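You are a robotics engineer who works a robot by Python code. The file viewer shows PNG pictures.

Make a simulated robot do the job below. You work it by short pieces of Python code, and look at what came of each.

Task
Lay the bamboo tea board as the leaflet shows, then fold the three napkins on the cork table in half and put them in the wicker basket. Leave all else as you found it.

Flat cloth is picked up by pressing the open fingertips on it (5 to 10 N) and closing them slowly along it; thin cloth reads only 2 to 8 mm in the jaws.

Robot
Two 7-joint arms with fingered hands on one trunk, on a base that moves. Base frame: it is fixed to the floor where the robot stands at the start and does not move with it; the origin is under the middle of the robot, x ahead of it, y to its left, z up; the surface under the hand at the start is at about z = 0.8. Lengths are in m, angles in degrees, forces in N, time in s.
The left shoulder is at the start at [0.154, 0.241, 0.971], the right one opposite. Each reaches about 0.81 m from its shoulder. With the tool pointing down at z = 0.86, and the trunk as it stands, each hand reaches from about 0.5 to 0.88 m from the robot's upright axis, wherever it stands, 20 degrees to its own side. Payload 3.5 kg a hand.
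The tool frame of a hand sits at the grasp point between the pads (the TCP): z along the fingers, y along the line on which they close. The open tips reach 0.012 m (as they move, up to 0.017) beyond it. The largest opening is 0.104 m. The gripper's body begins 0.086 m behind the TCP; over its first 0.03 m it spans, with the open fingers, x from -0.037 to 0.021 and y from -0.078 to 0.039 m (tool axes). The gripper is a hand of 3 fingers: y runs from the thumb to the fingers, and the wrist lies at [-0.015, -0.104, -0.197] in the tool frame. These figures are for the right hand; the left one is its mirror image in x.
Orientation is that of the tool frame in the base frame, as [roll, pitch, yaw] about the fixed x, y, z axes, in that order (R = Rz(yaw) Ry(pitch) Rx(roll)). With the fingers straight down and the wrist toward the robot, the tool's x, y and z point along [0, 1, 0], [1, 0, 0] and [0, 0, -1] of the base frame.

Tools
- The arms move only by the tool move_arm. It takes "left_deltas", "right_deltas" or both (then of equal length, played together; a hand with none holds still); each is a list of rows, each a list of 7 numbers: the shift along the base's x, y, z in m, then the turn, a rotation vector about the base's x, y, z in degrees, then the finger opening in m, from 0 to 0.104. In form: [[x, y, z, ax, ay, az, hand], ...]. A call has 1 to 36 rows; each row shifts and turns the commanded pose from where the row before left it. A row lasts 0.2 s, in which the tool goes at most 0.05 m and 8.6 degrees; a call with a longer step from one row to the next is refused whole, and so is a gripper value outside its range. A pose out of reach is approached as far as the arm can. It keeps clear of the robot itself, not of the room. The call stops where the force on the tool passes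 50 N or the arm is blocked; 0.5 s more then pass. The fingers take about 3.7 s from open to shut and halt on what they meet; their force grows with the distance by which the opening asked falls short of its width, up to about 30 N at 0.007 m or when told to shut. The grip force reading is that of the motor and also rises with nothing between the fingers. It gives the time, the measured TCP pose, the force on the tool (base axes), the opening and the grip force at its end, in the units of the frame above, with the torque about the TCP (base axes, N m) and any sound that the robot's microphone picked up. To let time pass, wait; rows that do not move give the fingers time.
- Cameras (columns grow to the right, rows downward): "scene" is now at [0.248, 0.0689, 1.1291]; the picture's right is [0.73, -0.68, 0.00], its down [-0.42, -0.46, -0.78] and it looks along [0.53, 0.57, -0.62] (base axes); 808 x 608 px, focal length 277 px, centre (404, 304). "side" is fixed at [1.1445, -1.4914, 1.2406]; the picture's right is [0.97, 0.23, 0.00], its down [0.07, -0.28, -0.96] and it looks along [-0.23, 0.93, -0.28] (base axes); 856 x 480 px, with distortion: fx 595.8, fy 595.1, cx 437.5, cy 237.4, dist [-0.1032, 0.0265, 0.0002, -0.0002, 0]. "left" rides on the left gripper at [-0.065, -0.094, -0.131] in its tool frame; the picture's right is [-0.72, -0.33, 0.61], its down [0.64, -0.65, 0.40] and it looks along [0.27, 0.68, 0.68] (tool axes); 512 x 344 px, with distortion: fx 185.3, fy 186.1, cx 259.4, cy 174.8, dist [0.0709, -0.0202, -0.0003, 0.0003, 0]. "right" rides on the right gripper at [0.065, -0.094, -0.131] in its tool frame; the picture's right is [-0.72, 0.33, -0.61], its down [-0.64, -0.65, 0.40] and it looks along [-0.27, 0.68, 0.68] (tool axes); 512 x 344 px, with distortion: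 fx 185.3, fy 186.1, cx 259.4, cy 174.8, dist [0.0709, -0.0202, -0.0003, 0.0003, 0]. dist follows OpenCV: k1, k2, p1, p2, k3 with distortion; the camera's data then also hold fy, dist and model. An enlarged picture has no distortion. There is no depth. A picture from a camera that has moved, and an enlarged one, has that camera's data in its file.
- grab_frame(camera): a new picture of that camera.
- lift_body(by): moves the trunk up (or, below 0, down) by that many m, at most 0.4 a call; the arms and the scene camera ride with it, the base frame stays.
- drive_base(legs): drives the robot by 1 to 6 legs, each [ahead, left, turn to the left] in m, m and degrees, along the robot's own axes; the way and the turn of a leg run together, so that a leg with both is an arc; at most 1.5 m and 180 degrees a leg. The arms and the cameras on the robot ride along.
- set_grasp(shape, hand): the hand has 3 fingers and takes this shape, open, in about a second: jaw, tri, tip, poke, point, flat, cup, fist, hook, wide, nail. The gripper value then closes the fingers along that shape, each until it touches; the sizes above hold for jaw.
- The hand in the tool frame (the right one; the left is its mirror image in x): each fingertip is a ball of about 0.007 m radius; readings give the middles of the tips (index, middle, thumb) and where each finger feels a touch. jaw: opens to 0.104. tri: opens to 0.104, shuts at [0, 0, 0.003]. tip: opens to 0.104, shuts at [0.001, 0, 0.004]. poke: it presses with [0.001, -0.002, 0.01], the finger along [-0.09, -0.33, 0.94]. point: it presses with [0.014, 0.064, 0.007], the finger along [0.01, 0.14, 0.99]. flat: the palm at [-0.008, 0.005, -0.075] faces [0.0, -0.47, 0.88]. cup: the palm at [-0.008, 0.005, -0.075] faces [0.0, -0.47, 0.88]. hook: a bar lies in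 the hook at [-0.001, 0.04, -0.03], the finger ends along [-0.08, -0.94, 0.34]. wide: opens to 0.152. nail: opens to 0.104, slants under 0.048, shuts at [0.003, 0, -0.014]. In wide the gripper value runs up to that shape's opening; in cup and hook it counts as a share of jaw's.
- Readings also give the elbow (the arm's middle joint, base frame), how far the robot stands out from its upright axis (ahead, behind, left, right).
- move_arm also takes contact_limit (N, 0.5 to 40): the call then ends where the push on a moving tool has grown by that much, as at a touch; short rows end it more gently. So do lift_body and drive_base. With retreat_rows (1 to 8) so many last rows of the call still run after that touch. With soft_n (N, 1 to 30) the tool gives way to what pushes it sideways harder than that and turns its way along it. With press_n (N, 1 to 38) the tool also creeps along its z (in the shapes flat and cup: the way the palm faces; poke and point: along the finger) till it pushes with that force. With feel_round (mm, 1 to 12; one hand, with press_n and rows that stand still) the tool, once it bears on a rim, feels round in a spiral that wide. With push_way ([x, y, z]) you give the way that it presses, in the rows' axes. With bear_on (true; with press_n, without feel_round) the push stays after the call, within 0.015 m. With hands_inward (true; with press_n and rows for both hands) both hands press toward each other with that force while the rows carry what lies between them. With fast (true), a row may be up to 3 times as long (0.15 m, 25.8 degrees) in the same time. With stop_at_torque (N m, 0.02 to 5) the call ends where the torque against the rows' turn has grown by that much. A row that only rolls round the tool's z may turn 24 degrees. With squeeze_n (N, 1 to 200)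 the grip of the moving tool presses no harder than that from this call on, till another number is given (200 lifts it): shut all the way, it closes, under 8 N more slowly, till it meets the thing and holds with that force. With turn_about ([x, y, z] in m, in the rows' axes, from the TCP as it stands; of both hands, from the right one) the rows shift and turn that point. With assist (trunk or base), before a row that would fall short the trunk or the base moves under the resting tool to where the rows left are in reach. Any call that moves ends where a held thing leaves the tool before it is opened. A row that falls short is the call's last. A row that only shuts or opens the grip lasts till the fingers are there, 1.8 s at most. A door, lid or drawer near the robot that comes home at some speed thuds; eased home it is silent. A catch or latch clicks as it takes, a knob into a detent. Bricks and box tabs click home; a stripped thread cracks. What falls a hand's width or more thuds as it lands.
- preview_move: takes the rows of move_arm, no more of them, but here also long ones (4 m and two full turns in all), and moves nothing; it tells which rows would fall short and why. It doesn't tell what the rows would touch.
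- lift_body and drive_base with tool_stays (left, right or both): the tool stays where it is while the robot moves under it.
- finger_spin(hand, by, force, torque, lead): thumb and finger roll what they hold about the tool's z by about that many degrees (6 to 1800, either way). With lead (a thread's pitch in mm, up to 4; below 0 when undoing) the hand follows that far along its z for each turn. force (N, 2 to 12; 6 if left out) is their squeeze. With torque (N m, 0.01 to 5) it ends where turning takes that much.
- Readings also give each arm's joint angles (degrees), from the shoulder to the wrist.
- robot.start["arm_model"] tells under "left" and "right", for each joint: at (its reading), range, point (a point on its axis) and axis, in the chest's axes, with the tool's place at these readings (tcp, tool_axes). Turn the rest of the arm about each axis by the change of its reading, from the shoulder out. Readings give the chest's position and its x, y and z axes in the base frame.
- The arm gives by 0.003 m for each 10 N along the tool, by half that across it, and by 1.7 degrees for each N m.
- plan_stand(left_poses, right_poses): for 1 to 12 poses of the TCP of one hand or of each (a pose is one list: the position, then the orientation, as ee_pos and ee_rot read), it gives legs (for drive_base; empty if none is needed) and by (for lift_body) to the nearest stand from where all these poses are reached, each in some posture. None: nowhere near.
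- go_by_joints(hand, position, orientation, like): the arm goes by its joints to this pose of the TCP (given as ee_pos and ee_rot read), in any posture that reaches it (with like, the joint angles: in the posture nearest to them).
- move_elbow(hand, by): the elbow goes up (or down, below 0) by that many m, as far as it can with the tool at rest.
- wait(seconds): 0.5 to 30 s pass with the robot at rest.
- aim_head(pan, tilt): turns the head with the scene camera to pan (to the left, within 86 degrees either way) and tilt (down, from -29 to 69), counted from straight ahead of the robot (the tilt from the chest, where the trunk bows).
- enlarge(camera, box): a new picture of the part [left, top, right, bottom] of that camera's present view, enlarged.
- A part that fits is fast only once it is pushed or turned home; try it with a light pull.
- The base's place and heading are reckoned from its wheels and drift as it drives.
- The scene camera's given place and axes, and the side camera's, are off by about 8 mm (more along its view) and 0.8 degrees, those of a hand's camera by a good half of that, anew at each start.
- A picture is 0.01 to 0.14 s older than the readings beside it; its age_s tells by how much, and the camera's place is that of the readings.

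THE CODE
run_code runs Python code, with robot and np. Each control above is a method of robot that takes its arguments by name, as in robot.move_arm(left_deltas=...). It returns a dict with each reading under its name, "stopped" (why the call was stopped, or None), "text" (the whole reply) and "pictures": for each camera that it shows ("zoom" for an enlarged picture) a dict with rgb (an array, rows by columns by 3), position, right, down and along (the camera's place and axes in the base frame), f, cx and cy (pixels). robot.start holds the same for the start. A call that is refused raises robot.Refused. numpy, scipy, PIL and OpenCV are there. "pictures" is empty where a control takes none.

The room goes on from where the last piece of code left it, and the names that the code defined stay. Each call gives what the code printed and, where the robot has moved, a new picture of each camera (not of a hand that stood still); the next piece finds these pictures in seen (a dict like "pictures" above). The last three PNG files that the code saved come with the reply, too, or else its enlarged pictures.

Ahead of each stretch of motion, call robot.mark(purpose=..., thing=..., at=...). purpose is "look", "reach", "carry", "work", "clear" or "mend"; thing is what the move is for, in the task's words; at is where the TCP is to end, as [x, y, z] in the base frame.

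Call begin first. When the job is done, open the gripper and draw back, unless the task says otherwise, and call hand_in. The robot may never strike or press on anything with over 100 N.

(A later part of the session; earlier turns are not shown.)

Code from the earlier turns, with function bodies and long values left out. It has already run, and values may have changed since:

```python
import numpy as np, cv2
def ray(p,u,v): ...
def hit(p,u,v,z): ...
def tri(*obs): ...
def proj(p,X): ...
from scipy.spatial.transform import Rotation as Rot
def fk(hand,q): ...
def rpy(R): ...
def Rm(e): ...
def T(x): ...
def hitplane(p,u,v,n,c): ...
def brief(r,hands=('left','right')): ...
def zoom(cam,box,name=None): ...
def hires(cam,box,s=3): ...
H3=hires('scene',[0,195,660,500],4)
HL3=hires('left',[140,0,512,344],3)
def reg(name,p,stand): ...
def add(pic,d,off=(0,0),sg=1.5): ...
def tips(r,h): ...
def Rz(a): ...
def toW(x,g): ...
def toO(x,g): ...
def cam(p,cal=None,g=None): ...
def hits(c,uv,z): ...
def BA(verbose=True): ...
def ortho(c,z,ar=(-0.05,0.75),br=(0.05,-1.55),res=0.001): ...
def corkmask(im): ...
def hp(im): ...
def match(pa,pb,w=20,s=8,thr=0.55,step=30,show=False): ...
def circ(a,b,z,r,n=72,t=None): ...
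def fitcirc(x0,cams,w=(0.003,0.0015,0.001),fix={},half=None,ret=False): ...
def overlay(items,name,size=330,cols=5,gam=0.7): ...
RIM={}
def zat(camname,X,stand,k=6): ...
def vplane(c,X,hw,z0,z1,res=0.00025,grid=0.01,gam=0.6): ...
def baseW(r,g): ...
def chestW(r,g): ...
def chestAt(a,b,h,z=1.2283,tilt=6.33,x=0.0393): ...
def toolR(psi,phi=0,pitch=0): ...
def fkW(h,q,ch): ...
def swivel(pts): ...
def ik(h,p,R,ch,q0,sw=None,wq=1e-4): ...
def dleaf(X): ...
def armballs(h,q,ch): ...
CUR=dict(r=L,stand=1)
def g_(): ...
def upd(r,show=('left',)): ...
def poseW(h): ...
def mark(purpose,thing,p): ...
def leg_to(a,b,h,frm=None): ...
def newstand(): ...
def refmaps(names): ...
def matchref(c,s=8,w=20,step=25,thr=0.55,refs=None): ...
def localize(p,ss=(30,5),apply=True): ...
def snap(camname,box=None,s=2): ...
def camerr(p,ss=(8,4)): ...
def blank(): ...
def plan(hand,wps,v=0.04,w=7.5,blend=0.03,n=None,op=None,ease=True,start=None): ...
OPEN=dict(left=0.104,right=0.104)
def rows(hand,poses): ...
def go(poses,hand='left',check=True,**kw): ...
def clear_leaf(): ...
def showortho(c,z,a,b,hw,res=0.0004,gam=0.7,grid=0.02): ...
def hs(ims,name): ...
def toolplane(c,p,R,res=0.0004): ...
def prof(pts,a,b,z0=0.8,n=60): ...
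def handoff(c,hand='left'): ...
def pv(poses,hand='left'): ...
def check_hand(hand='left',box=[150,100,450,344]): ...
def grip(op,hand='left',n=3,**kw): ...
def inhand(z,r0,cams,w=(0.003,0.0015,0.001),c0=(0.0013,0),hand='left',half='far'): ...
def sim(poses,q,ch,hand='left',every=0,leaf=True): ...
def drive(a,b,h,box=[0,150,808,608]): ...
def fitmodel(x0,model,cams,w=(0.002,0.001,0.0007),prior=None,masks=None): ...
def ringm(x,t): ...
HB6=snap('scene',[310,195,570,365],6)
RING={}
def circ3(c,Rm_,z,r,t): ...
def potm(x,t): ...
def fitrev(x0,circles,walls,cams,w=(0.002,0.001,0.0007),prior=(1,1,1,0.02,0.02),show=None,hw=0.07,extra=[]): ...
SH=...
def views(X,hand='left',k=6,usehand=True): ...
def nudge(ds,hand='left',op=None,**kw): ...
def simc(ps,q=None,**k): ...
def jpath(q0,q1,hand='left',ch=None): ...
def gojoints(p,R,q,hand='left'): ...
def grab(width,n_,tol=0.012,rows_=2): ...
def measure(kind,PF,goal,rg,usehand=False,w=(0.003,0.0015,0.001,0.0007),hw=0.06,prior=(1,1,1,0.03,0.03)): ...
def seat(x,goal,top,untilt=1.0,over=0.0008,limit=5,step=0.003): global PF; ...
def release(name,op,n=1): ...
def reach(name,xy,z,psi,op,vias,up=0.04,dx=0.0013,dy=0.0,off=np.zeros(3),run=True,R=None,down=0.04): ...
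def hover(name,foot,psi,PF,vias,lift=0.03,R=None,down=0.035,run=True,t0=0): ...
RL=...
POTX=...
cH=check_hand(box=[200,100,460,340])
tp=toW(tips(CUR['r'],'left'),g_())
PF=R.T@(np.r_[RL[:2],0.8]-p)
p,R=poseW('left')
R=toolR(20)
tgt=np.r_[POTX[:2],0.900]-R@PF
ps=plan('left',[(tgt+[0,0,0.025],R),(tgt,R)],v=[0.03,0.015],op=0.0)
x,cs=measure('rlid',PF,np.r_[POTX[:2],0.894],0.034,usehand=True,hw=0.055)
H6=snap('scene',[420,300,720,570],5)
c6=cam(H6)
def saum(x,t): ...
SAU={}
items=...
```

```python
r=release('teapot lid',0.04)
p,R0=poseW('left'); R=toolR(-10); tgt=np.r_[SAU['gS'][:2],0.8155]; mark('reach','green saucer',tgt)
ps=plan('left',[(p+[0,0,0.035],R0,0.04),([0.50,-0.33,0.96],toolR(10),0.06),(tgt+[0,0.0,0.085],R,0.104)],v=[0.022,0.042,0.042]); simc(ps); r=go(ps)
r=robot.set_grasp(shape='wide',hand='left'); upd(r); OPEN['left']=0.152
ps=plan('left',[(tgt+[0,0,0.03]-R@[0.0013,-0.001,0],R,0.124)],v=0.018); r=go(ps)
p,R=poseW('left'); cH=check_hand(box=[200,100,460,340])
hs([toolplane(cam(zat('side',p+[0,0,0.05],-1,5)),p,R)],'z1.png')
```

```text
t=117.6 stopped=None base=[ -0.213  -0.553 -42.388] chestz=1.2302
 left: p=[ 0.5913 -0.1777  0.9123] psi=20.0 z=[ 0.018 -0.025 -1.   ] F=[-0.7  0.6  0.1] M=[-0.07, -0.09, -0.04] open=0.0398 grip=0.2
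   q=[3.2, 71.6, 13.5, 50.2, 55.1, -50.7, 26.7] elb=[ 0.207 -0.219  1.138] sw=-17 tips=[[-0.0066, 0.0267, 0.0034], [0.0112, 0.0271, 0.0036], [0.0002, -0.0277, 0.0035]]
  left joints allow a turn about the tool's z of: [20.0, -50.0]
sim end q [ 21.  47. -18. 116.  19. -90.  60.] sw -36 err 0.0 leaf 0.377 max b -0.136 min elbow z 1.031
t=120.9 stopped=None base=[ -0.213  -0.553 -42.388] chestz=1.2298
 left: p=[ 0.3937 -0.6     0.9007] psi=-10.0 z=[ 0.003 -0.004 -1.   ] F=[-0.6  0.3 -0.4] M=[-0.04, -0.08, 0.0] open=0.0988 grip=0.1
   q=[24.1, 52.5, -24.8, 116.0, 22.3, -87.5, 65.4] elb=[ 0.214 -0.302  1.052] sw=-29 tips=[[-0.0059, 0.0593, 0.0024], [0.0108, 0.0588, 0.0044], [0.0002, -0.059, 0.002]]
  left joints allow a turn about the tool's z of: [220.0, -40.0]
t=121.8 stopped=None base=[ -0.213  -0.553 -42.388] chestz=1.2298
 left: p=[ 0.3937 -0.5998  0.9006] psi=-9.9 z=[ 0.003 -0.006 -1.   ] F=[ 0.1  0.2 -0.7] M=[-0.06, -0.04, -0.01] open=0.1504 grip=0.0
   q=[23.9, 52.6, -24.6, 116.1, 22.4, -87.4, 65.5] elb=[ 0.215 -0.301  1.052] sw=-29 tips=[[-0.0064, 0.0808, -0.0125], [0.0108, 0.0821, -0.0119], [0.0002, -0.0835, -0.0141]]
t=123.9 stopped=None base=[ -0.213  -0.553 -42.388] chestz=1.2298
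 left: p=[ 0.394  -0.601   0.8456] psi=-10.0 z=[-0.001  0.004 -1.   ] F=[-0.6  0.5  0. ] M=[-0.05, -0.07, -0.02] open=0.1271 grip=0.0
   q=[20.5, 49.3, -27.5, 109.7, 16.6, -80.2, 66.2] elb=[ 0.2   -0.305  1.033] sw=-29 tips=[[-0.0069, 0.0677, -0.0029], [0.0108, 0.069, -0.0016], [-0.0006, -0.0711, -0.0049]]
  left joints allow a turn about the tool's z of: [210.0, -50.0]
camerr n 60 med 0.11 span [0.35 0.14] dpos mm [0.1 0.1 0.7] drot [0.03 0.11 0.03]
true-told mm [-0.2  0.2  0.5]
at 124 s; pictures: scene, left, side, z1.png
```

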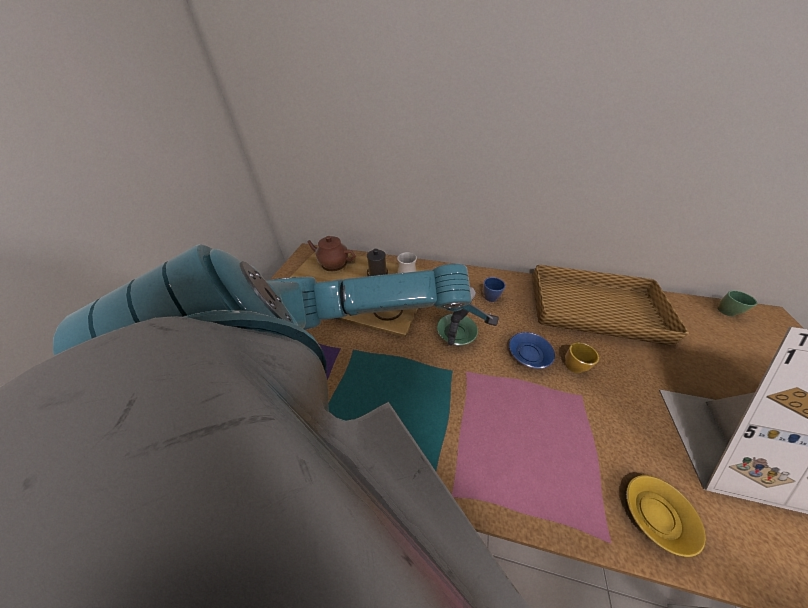

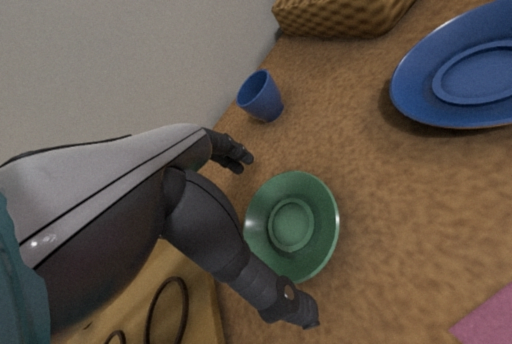

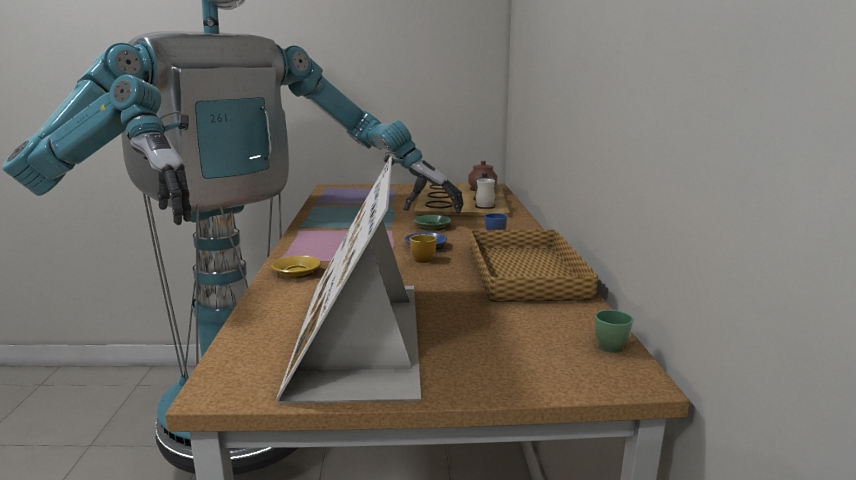

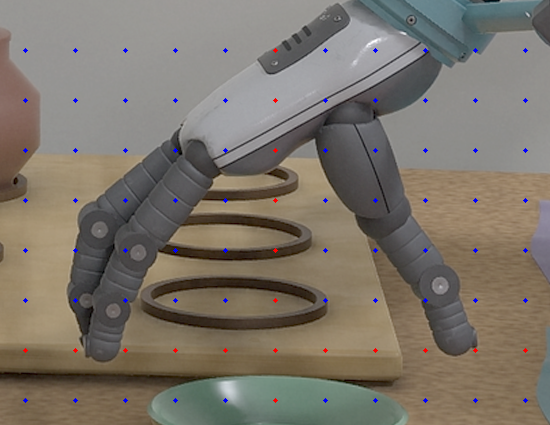

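```python
R=toolR(-10); tgt=np.r_[SAU['gS'][:2],0.8162]-R@[0.0013,-0.001,0]
r=go(plan('left',[(tgt,R,0.120)],v=0.012,blend=0.01))
r=grab(0.104,12,tol=0.014); p,R=poseW('left'); PF=R.T@(np.r_[SAU['gS'][:2],0.8]-p); print(PF)
mark('carry','green saucer',np.r_[RING['f1'][:2],0.832])
r=go(plan('left',[(p+[0,0,0.04],R)],v=0.015,blend=0.015,op=0.0))
SH['saucer']=([(0.0521,0.0205,'far'),(0.0214,0.009,'all'),(0.026,0.009,'far')],[(0.036,0.0003,0.036,0.0055)])
x,cs=measure('saucer',PF,np.r_[SAU['gS'][:2],0.8],0.036,usehand=True,hw=0.075)
```

```text
t=125.3 stopped=None base=[ -0.213  -0.553 -42.388] chestz=1.2298
 left: p=[ 0.394  -0.6008  0.8167] psi=-9.9 z=[-0.001  0.004 -1.   ] F=[0.4 0.5 0.1] M=[-0.09, 0.07, -0.02] open=0.1201 grip=0.0
   q=[19.0, 47.4, -28.7, 105.8, 13.8, -76.0, 66.7] elb=[ 0.192 -0.308  1.024] sw=-29 tips=[[-0.0063, 0.0634, -0.0009], [0.0115, 0.0649, 0.0007], [-0.0002, -0.0614, -0.0011]]
  left joints allow a turn about the tool's z of: [170.0, -160.0]
t=127.3 stopped=None base=[ -0.213  -0.553 -42.388] chestz=1.2299
 left: p=[ 0.3953 -0.6013  0.8183] psi=-9.9 z=[ 0.002 -0.    -1.   ] F=[ 0.8 -0.1  2.8] M=[-0.09, -0.12, 0.03] open=0.0977 grip=11.7
   q=[19.1, 47.4, -28.5, 105.8, 13.9, -76.0, 66.7] elb=[ 0.193 -0.308  1.025] sw=-29 tips=[[-0.0062, 0.0541, 0.0041], [0.0119, 0.0503, 0.0045], [0.0015, -0.0612, 0.0006]]
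  left_touch: [[-0.006, 0.047, -0.0022], [0.0104, 0.0449, 0.0031], [0.0, -0.0542, -0.0029]] | left joints allow a turn about the tool's z of: [170.0, -160.0]
[ 0.0013 -0.0022  0.0183]
t=128.5 stopped=stopped in row 5 (left hand): the held thing left the tool; the commanded pose is now the measured one base=[ -0.213  -0.554 -42.388] chestz=1.2305
 left: p=[ 0.3932 -0.6006  0.8515] psi=-9.9 z=[-0.001  0.004 -1.   ] F=[ 0.1  0.4 -1.3] M=[-0.08, -0.07, -0.04] open=0.086 grip=0.0
   q=[21.2, 50.1, -28.0, 110.5, 17.4, -80.8, 66.8] elb=[ 0.204 -0.303  1.038] sw=-28 tips=[[-0.0061, 0.0506, 0.0038], [0.0112, 0.0397, 0.004], [0.0002, -0.05, 0.0039]]
  left joints allow a turn about the tool's z of: [210.0, -50.0] | stopped in row 5 (left hand): the held thing left the tool; the commanded pose is now the measured one
fit [ 0.3917 -0.5992  0.8317] tilt [ 2.  -0.3] med 0.29 n 483
guess [ 0.3912 -0.599   0.8332] foot - goal mm [-1.7  0.5 31.7]
at 129 s; pictures: scene, left, side, z1.png
```

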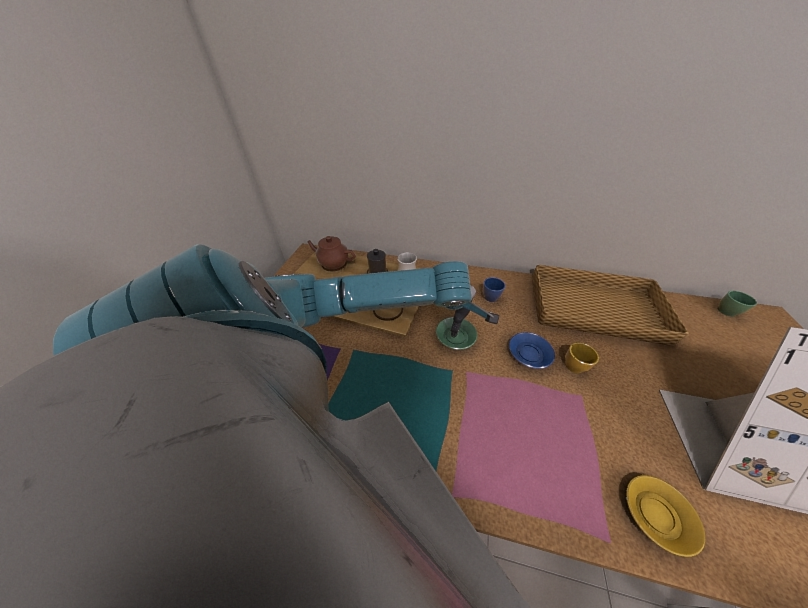

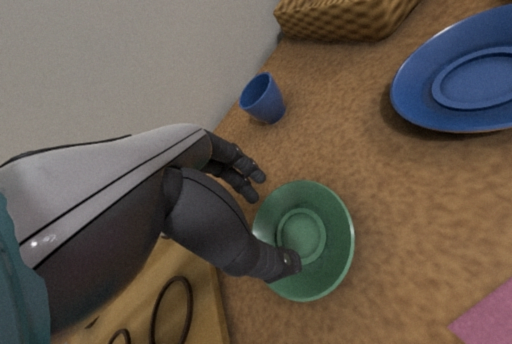

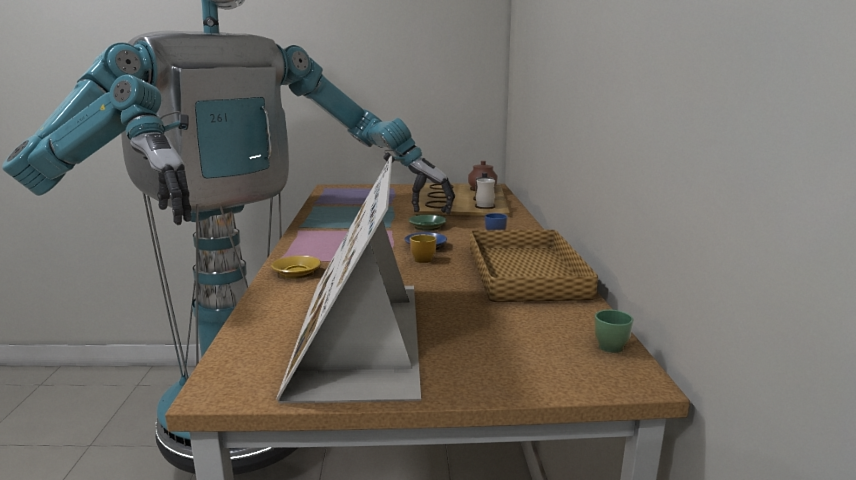

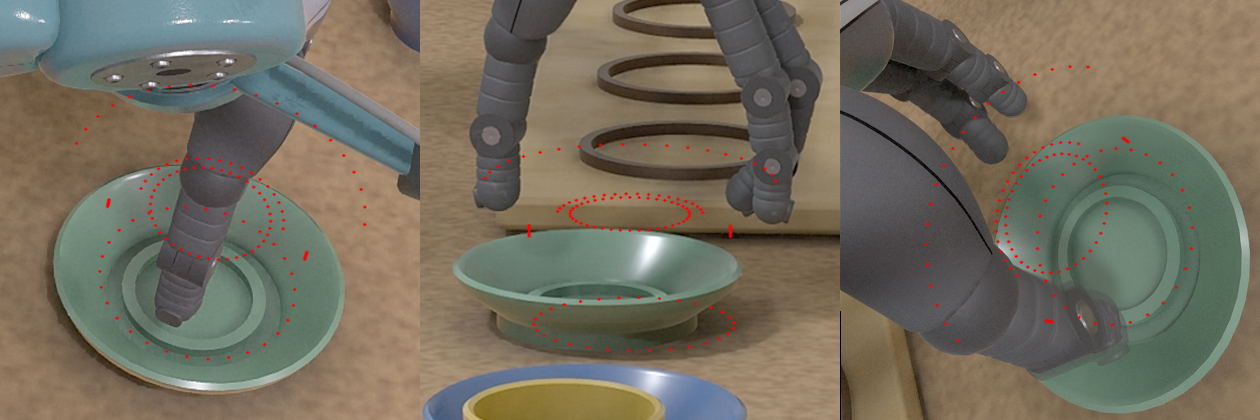

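```python
def findsaucer(x0,cams,w=(0.004,0.002,0.001,0.0007)):
    return fitrev([x0[0],x0[1],x0[2],0,0],*SH['saucer'],cams,w=w,prior=(1,1,1e-4,1e-4,1e-4),show='z2.png',hw=0.075)
X,_=tri((cs[0],*(proj(cs[0],[0.38,-0.6,0.8205])[0])),(cs[1],*(proj(cs[1],[0.38,-0.6,0.8205])[0])))
gs=findsaucer([0.3805,-0.601,0.8],cs); gs=findsaucer(gs,cs)
```

```text
fit [ 0.3802 -0.5989  0.7999] tilt [-0.  0.] med 0.16 n 586
fit [ 0.3802 -0.5989  0.7998] tilt [-0.  0.] med 0.16 n 586
at 129 s; pictures: z2.png
```

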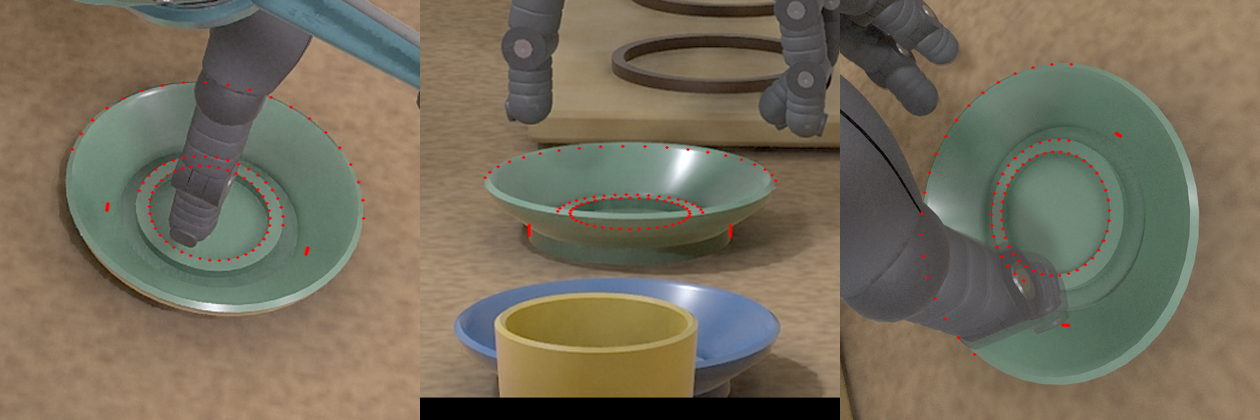

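```python
R=toolR(-10,0,2); tgt=np.r_[gs[:2],0.8145]-R@[0.002,-0.002,0]; mark('mend','green saucer',tgt); OPEN['left']=0.086
r=go([(tgt+[0.006,0,0.036],toolR(-10,0,1),0.122),(tgt+[0,0,0.033],R,0.122),(tgt+[0,0,0.03],R,0.122)]+[(tgt+[0,0,z],R,0.122) for z in(0.026,0.022,0.017,0.011,0.005,0)])
r=grab(0.104,8,tol=0.014); p,R=poseW('left'); PF=R.T@(np.r_[gs[:2],0.8]-p); print(PF)
Zs=zat('side',p+[0,0,0.02],-1,6); tp=toW(tips(CUR['r'],'left'),g_()); tch=p+np.array(r['left_touch'])@R.T; print(tp,tch)
overlay([(cam(Zs),p+[0,0,0.015],0.08,[tp,tch]),(cam(snap('left',[190,110,390,320],4)),p,0.08,[tp,tch])],'z1.png',size=750,gam=0.55)
```

```text
t=131.7 stopped=None base=[ -0.213  -0.553 -42.388] chestz=1.2305
 left: p=[ 0.382  -0.6012  0.8143] psi=-10.0 z=[ 0.034 -0.008 -0.999] F=[-0.4  0.6 -0.5] M=[-0.08, -0.09, -0.03] open=0.1176 grip=0.0
   q=[16.8, 47.7, -30.0, 108.6, 9.9, -75.9, 70.3] elb=[ 0.187 -0.302  1.023] sw=-28 tips=[[-0.0062, 0.0638, -0.0002], [0.0115, 0.0679, -0.0006], [-0.0003, -0.0686, -0.0029]]
  left joints allow a turn about the tool's z of: [220.0, -170.0]
t=133.8 stopped=None base=[ -0.213  -0.553 -42.388] chestz=1.2305
 left: p=[ 0.3813 -0.6012  0.815 ] psi=-10.0 z=[ 0.032 -0.007 -0.999] F=[-2.   1.4  1.4] M=[-0.12, -0.03, -0.05] open=0.0994 grip=7.2
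   q=[16.8, 47.8, -30.0, 108.7, 10.1, -75.9, 70.2] elb=[ 0.188 -0.301  1.023] sw=-28 tips=[[-0.0062, 0.0539, 0.0041], [0.011, 0.049, 0.004], [0.0007, -0.061, 0.0011]]
  left_touch: [[-0.0057, 0.0471, -0.0052], [0.0095, 0.046, 0.0002], [-0.0005, -0.0535, -0.0082]] | left joints allow a turn about the tool's z of: [220.0, -170.0]
[ 0.0021 -0.002   0.0149]
[[ 0.4334 -0.6167  0.8127]
 [ 0.4316 -0.5989  0.8126]
 [ 0.3214 -0.59    0.8119]] [[ 0.4265 -0.615   0.8218]
 [ 0.4283 -0.5999  0.8163]
 [ 0.3283 -0.5924  0.8214]]
at 134 s; pictures: scene, left, side, z1.png
```

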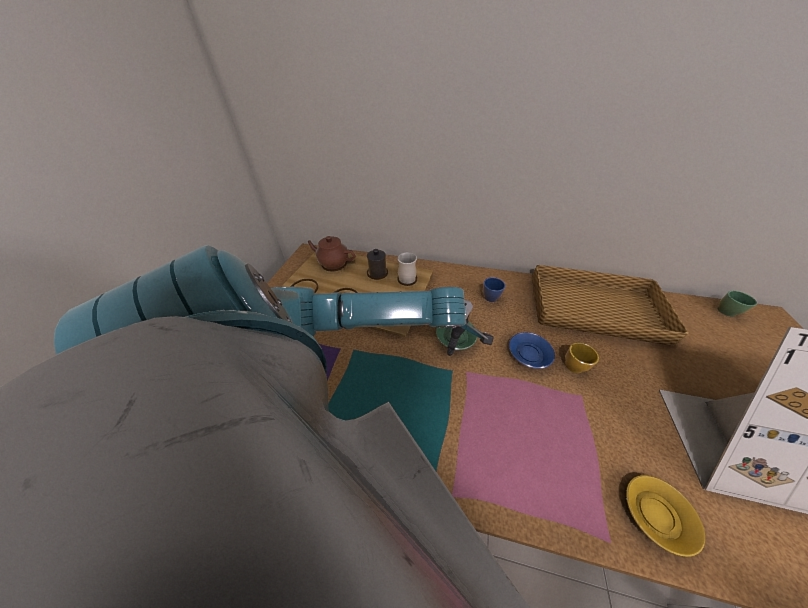

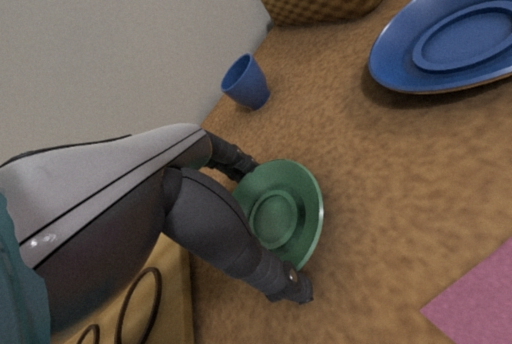

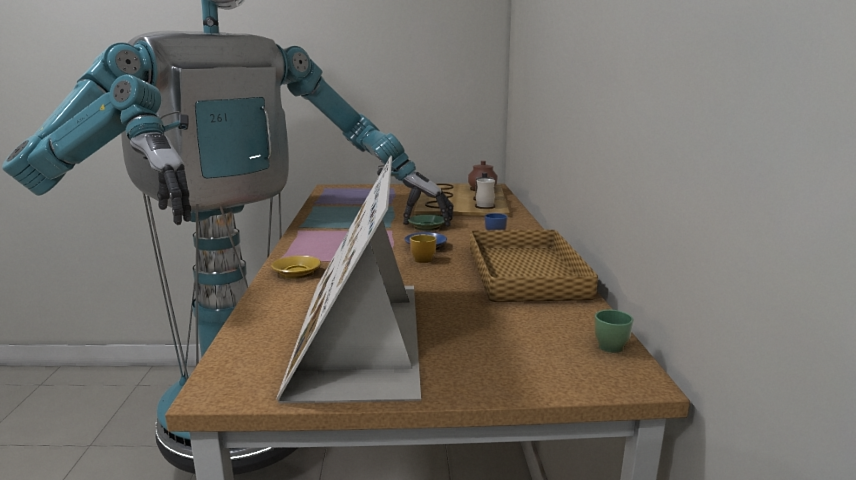

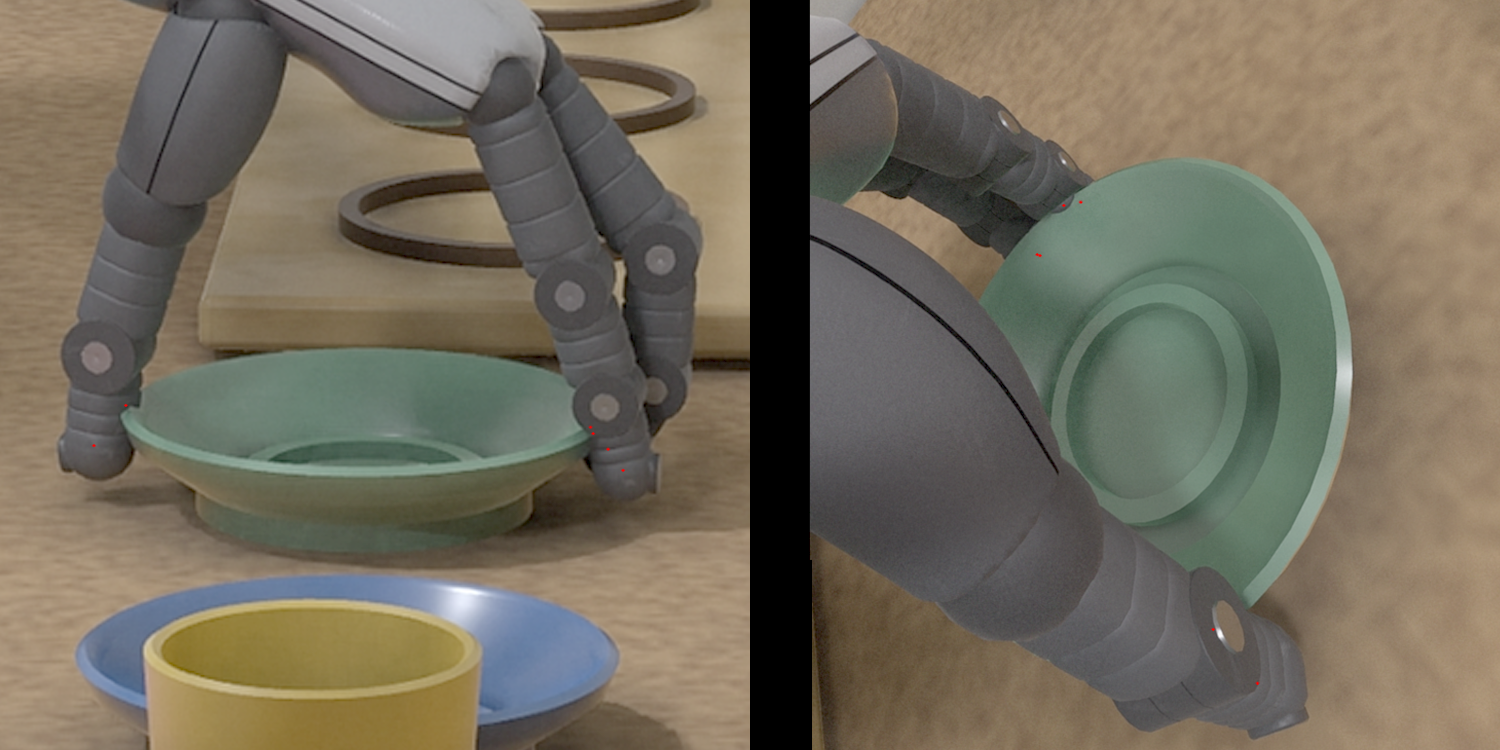

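```python
r=nudge([[0,0,0.001],[0,0,0.0015],[0,0,0.002],[0,0,0.002],[0,0,0.0025],[0,0,0.003]])
def gripview(r):
    p,R=poseW('left'); Zs=zat('side',p+[0,0,0.02],-1,6); tp=toW(tips(CUR['r'],'left'),g_()); 
    tch=p+np.array([t for t in r.get('left_touch',[]) if t is not None and len(t)==3]).reshape(-1,3)@R.T; print('tips',tp,'touch',tch)
    overlay([(cam(Zs),p+[0,0,0.01],0.08,[tp]+([tch] if len(tch) else []))],'z2.png',size=700,gam=0.55)
gripview(r); x,cs=measure('saucer',PF,np.r_[gs[:2],0.8],0.036,usehand=True,hw=0.075,w=(0.004,0.002,0.001,0.0007),prior=(1,1,1,0.1,0.1))
```

```text
t=135.4 stopped=None base=[ -0.213  -0.553 -42.388] chestz=1.2305
 left: p=[ 0.382  -0.6006  0.827 ] psi=-10.0 z=[ 0.034 -0.006 -0.999] F=[-0.2 -0.3 -1.7] M=[0.01, -0.05, 0.02] open=0.0994 grip=7.8
   q=[17.2, 48.6, -29.2, 110.5, 11.1, -77.7, 69.9] elb=[ 0.19  -0.3    1.027] sw=-28 tips=[[-0.0067, 0.0544, 0.0038], [0.011, 0.049, 0.004], [0.0007, -0.061, 0.0011]]
  left_touch: [[-0.0066, 0.0471, -0.004], [0.0086, 0.0461, 0.0003], [-0.001, -0.0544, -0.0076]] | left joints allow a turn about the tool's z of: [220.0, -60.0]
tips [[ 0.4345 -0.6167  0.8251]
 [ 0.4323 -0.5983  0.8247]
 [ 0.3221 -0.5894  0.8238]] touch [[ 0.4271 -0.6152  0.8326]
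 [ 0.4289 -0.6001  0.8283]
 [ 0.328  -0.5921  0.8327]]
fit [ 0.3803 -0.598   0.8115] tilt [ 2.2 -1.3] med 0.15 n 546
guess [ 0.3809 -0.5983  0.812 ] foot - goal mm [ 0.1  0.9 11.5]
at 135 s; pictures: scene, left, side, z2.png, z1.png
```

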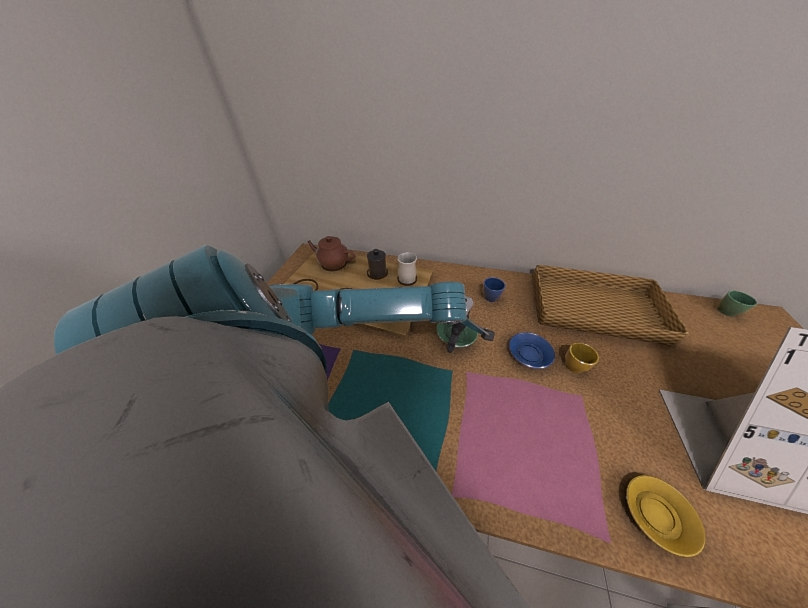

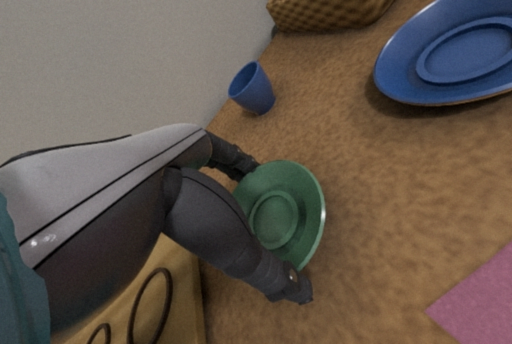

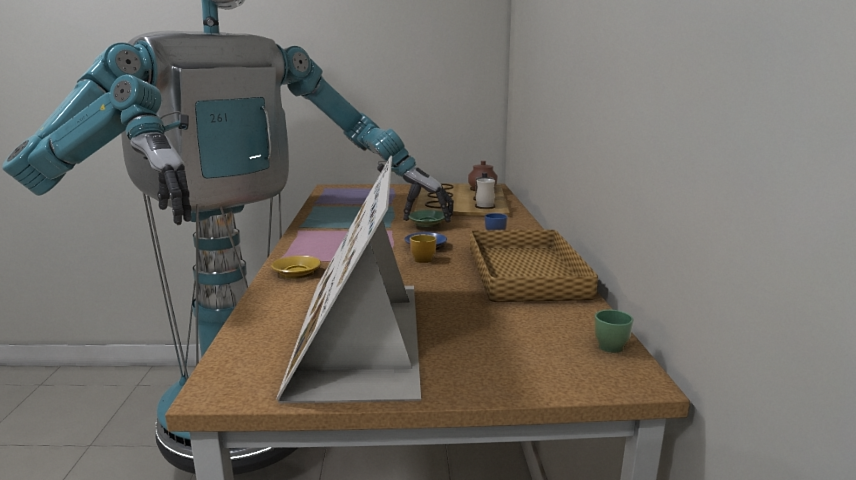

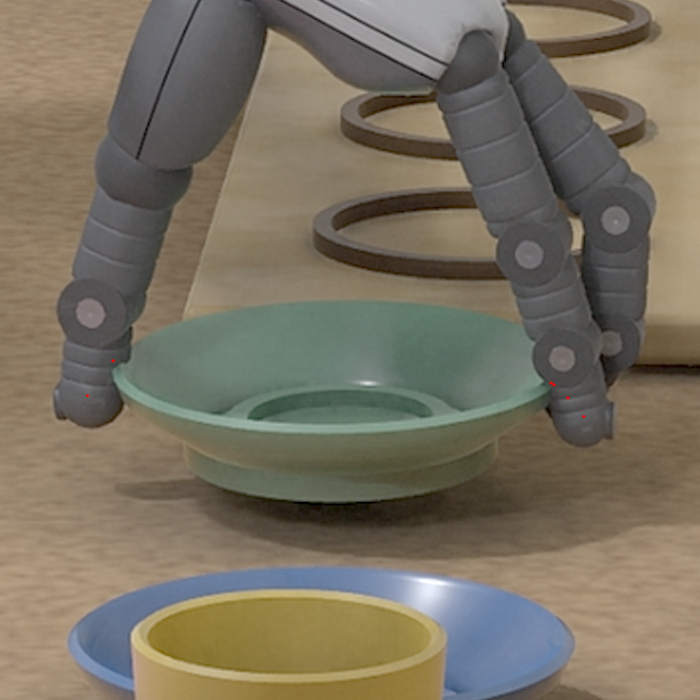

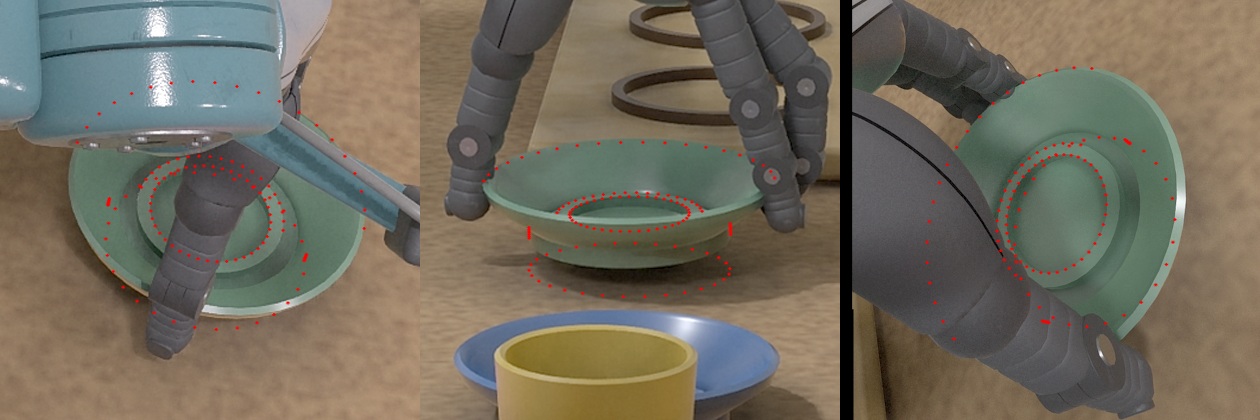

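```python
p,R=poseW('left'); PF=R.T@(x[:3]-p); T0=R.T@Rot.from_rotvec([x[3],x[4],0]).as_matrix()
def Rlevel(psi,T0):
    """tool turn with heading psi in which the held thing is level"""
    R=toolR(psi); n=R@T0[:,2]; ax=np.cross(n,[0,0,1.]); return Rot.from_rotvec(ax).as_matrix()@R
r=hover('green saucer',np.r_[RING['f1'][:2],0.8265],25,PF,[[0.39,-0.55,0.858],[0.425,-0.22,0.858]],lift=0.02,down=0.014,R=Rlevel(25,T0))
print(r.get('left_touch')); x,cs=measure('saucer',PF,np.r_[RING['f1'][:2],0.821],0.0375,usehand=True,hw=0.075,w=(0.004,0.002,0.001,0.0007),prior=(1,1,1,0.1,0.1))
```

```text
sim end q [-51.  55.  46.  83.  44. -43.  51.] sw 0 err 0.0 leaf 0.379 max b -0.087 min elbow z 1.028
17 rows
t=139.1 stopped=None base=[ -0.213  -0.553 -42.388] chestz=1.2302
 left: p=[ 0.4529 -0.1386  0.8417] psi=25.1 z=[ 0.035 -0.026 -0.999] F=[ 0.1  0.2 -0.9] M=[-0.04, 0.04, 0.01] open=0.0997 grip=7.3
   q=[-45.6, 51.9, 47.1, 83.4, 42.4, -46.1, 47.4] elb=[ 0.075 -0.15   1.108] sw=-7 tips=[[-0.0057, 0.0543, 0.0042], [0.011, 0.049, 0.004], [0.0007, -0.061, 0.0011]]
  left_touch: [[-0.0063, 0.0463, -0.0038], [0.0091, 0.0459, -0.0001], [-0.0014, -0.0543, -0.0066]] | left joints allow a turn about the tool's z of: [20.0, -110.0]
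[[-0.0063, 0.0463, -0.0038], [0.0091, 0.0459, -0.0001], [-0.0014, -0.0543, -0.0066]]
fit [ 0.4499 -0.1386  0.8268] tilt [0.8 0.6] med 0.15 n 514
guess [ 0.4501 -0.138   0.8261] foot - goal mm [ 0.  -0.8  5.8]
at 139 s; pictures: scene, left, side, z1.png
```

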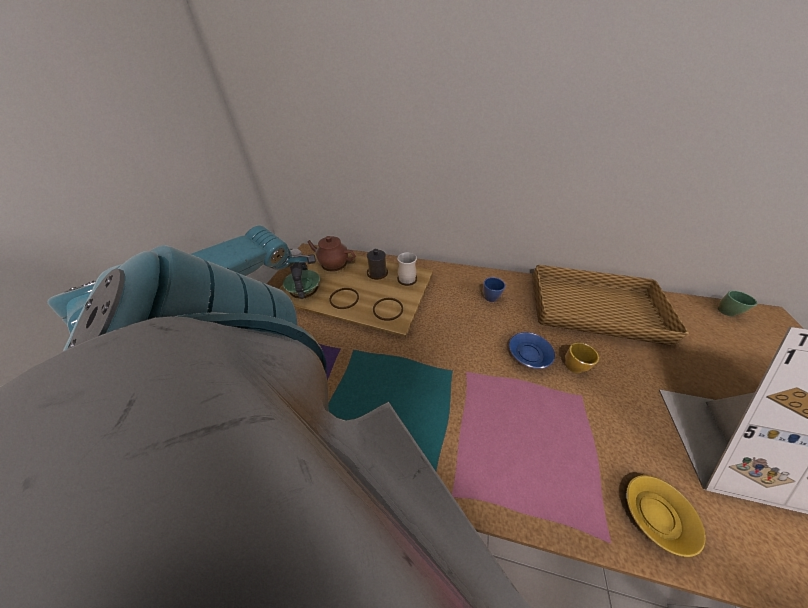

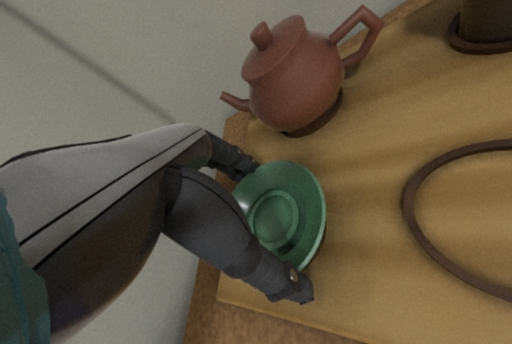

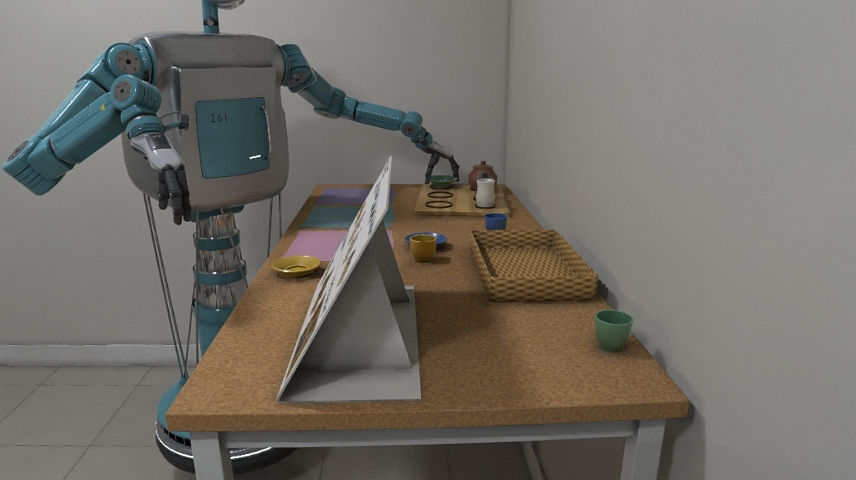

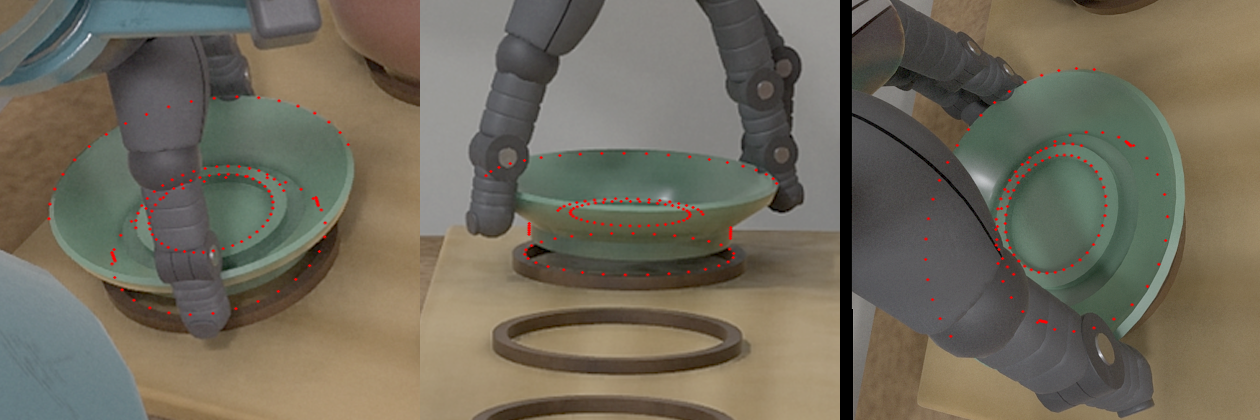

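```python
r=seat(x,np.r_[RING['f1'][:2],0.816],0.821,untilt=0.7,limit=4)
x,cs=measure('saucer',PF,np.r_[RING['f1'][:2],0.821],0.0375,usehand=True,hw=0.075,w=(0.002,0.001,0.0007),prior=(1,1,1,0.1,0.1))
```

```text
t=140.6 stopped=None base=[ -0.213  -0.554 -42.388] chestz=1.2303
 left: p=[ 0.4532 -0.1381  0.8311] psi=25.1 z=[ 0.041 -0.039 -0.998] F=[-0.1 -0.2  1.7] M=[-0.02, 0.06, 0.0] open=0.0994 grip=8.5
   q=[-44.1, 51.7, 45.2, 81.4, 42.7, -44.1, 46.8] elb=[ 0.076 -0.153  1.103] sw=-6 tips=[[-0.006, 0.0526, 0.0037], [0.0111, 0.0484, 0.0043], [0.0001, -0.0612, 0.0012]]
  left_touch: [[-0.0054, 0.0467, -0.0036], [0.0082, 0.0463, 0.0], [-0.0003, -0.0536, -0.007]] | left joints allow a turn about the tool's z of: [20.0, -100.0]
fit [ 0.4496 -0.1384  0.8163] tilt [-0.5 -0.2] med 0.17 n 479
guess [ 0.4502 -0.1383  0.8162] foot - goal mm [-0.2 -0.6 -4.7]
at 141 s; pictures: scene, left, side, z1.png
```

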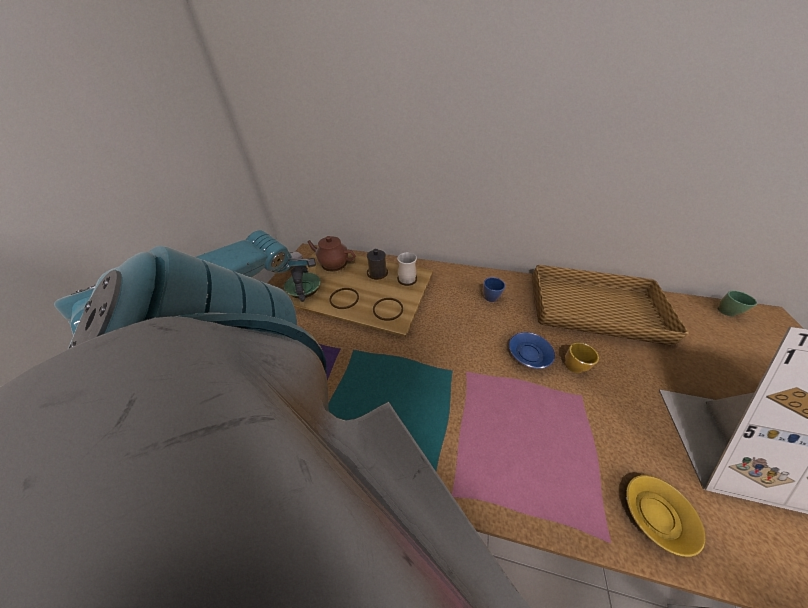

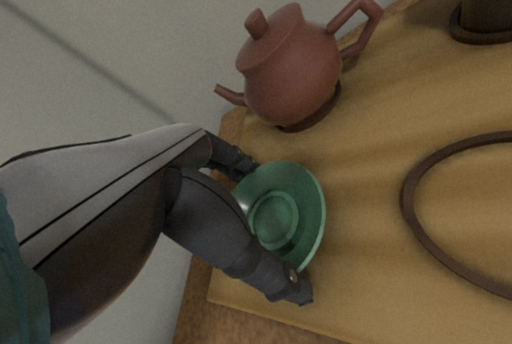

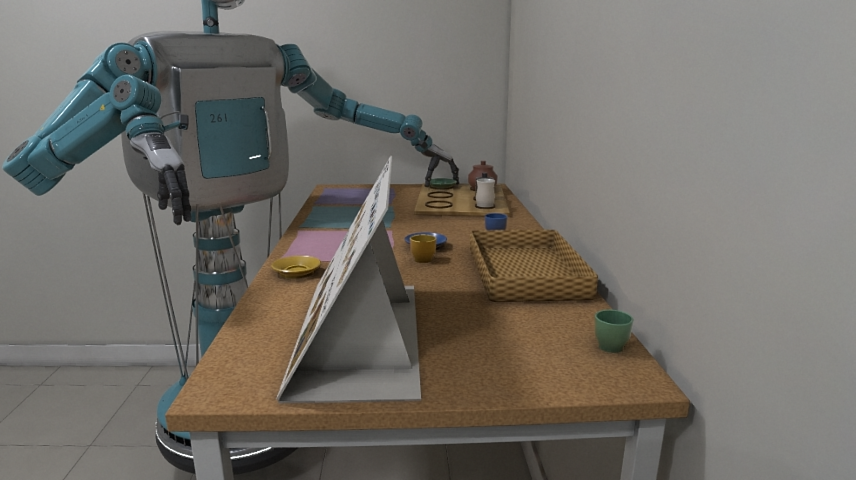

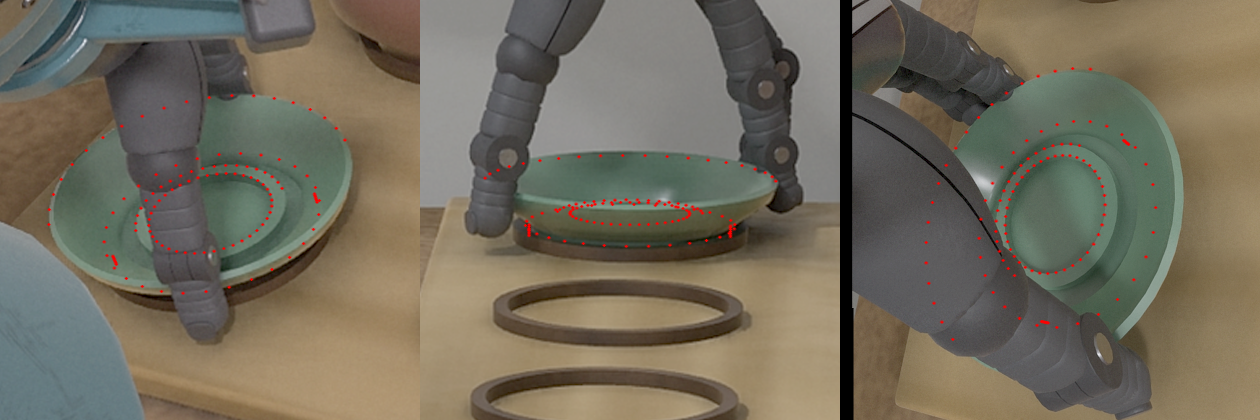

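```python
r=release('green saucer',0.124)
args=('blue saucer',SAU['bS'],0.8142,0,0.123,[[0.425,-0.22,0.875],[0.37,-0.74,0.868]]); kw=dict(up=0.035,dx=0.002,dy=-0.002,R=toolR(-5,0,2),down=0.035)
r=reach(*args,**kw)
cH=check_hand(box=[200,100,460,340]); tp=toW(tips(CUR['r'],'left'),g_()); p,R=poseW('left')
overlay([(cH,p,0.08,[tp,circ(*SAU['bS'][:2],0.8205,0.052,40)]),(cam(zat('scene',p,CUR['stand'])),p,0.09,[tp])],'z1.png',size=400,gam=0.6)
```

```text
t=142.2 stopped=None base=[ -0.213  -0.553 -42.388] chestz=1.2302
 left: p=[ 0.4528 -0.1384  0.83  ] psi=25.1 z=[ 0.041 -0.039 -0.998] F=[-0.2  0.3  0.1] M=[-0.03, 0.0, -0.02] open=0.1254 grip=0.1
   q=[-44.0, 51.5, 45.1, 81.5, 42.5, -44.0, 46.9] elb=[ 0.076 -0.153  1.103] sw=-7 tips=[[-0.0058, 0.068, -0.0035], [0.0103, 0.0694, -0.0013], [0.0004, -0.0696, -0.0042]]
  left joints allow a turn about the tool's z of: [20.0, -100.0]
sim end q [ 40.  16. -38.  79.  -5. -84.  69.] sw -54 err 0.0 leaf 0.188 max b -0.09 min elbow z 0.994
22 rows
t=146.9 stopped=None base=[ -0.213  -0.553 -42.388] chestz=1.2308
 left: p=[ 0.3692 -0.7815  0.8146] psi=-5.1 z=[ 0.031 -0.003 -1.   ] F=[-0.1  0.4  0.3] M=[-0.06, 0.01, -0.03] open=0.1226 grip=0.2
   q=[40.8, 17.2, -41.1, 79.4, -2.6, -84.0, 71.4] elb=[ 0.18  -0.489  0.999] sw=-51 tips=[[-0.0058, 0.068, -0.0035], [0.011, 0.0681, -0.002], [-0.0005, -0.0682, -0.0031]]
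  left joints allow a turn about the tool's z of: [130.0, -60.0]
camerr n 13 med 0.2 span [0.35 0.16] dpos mm [-0.   0.4  0.2] drot [-0.04  0.15  0.04]
true-told mm [-0.4  0.4 -0.1]
at 147 s; pictures: scene, left, side, z1.png
```

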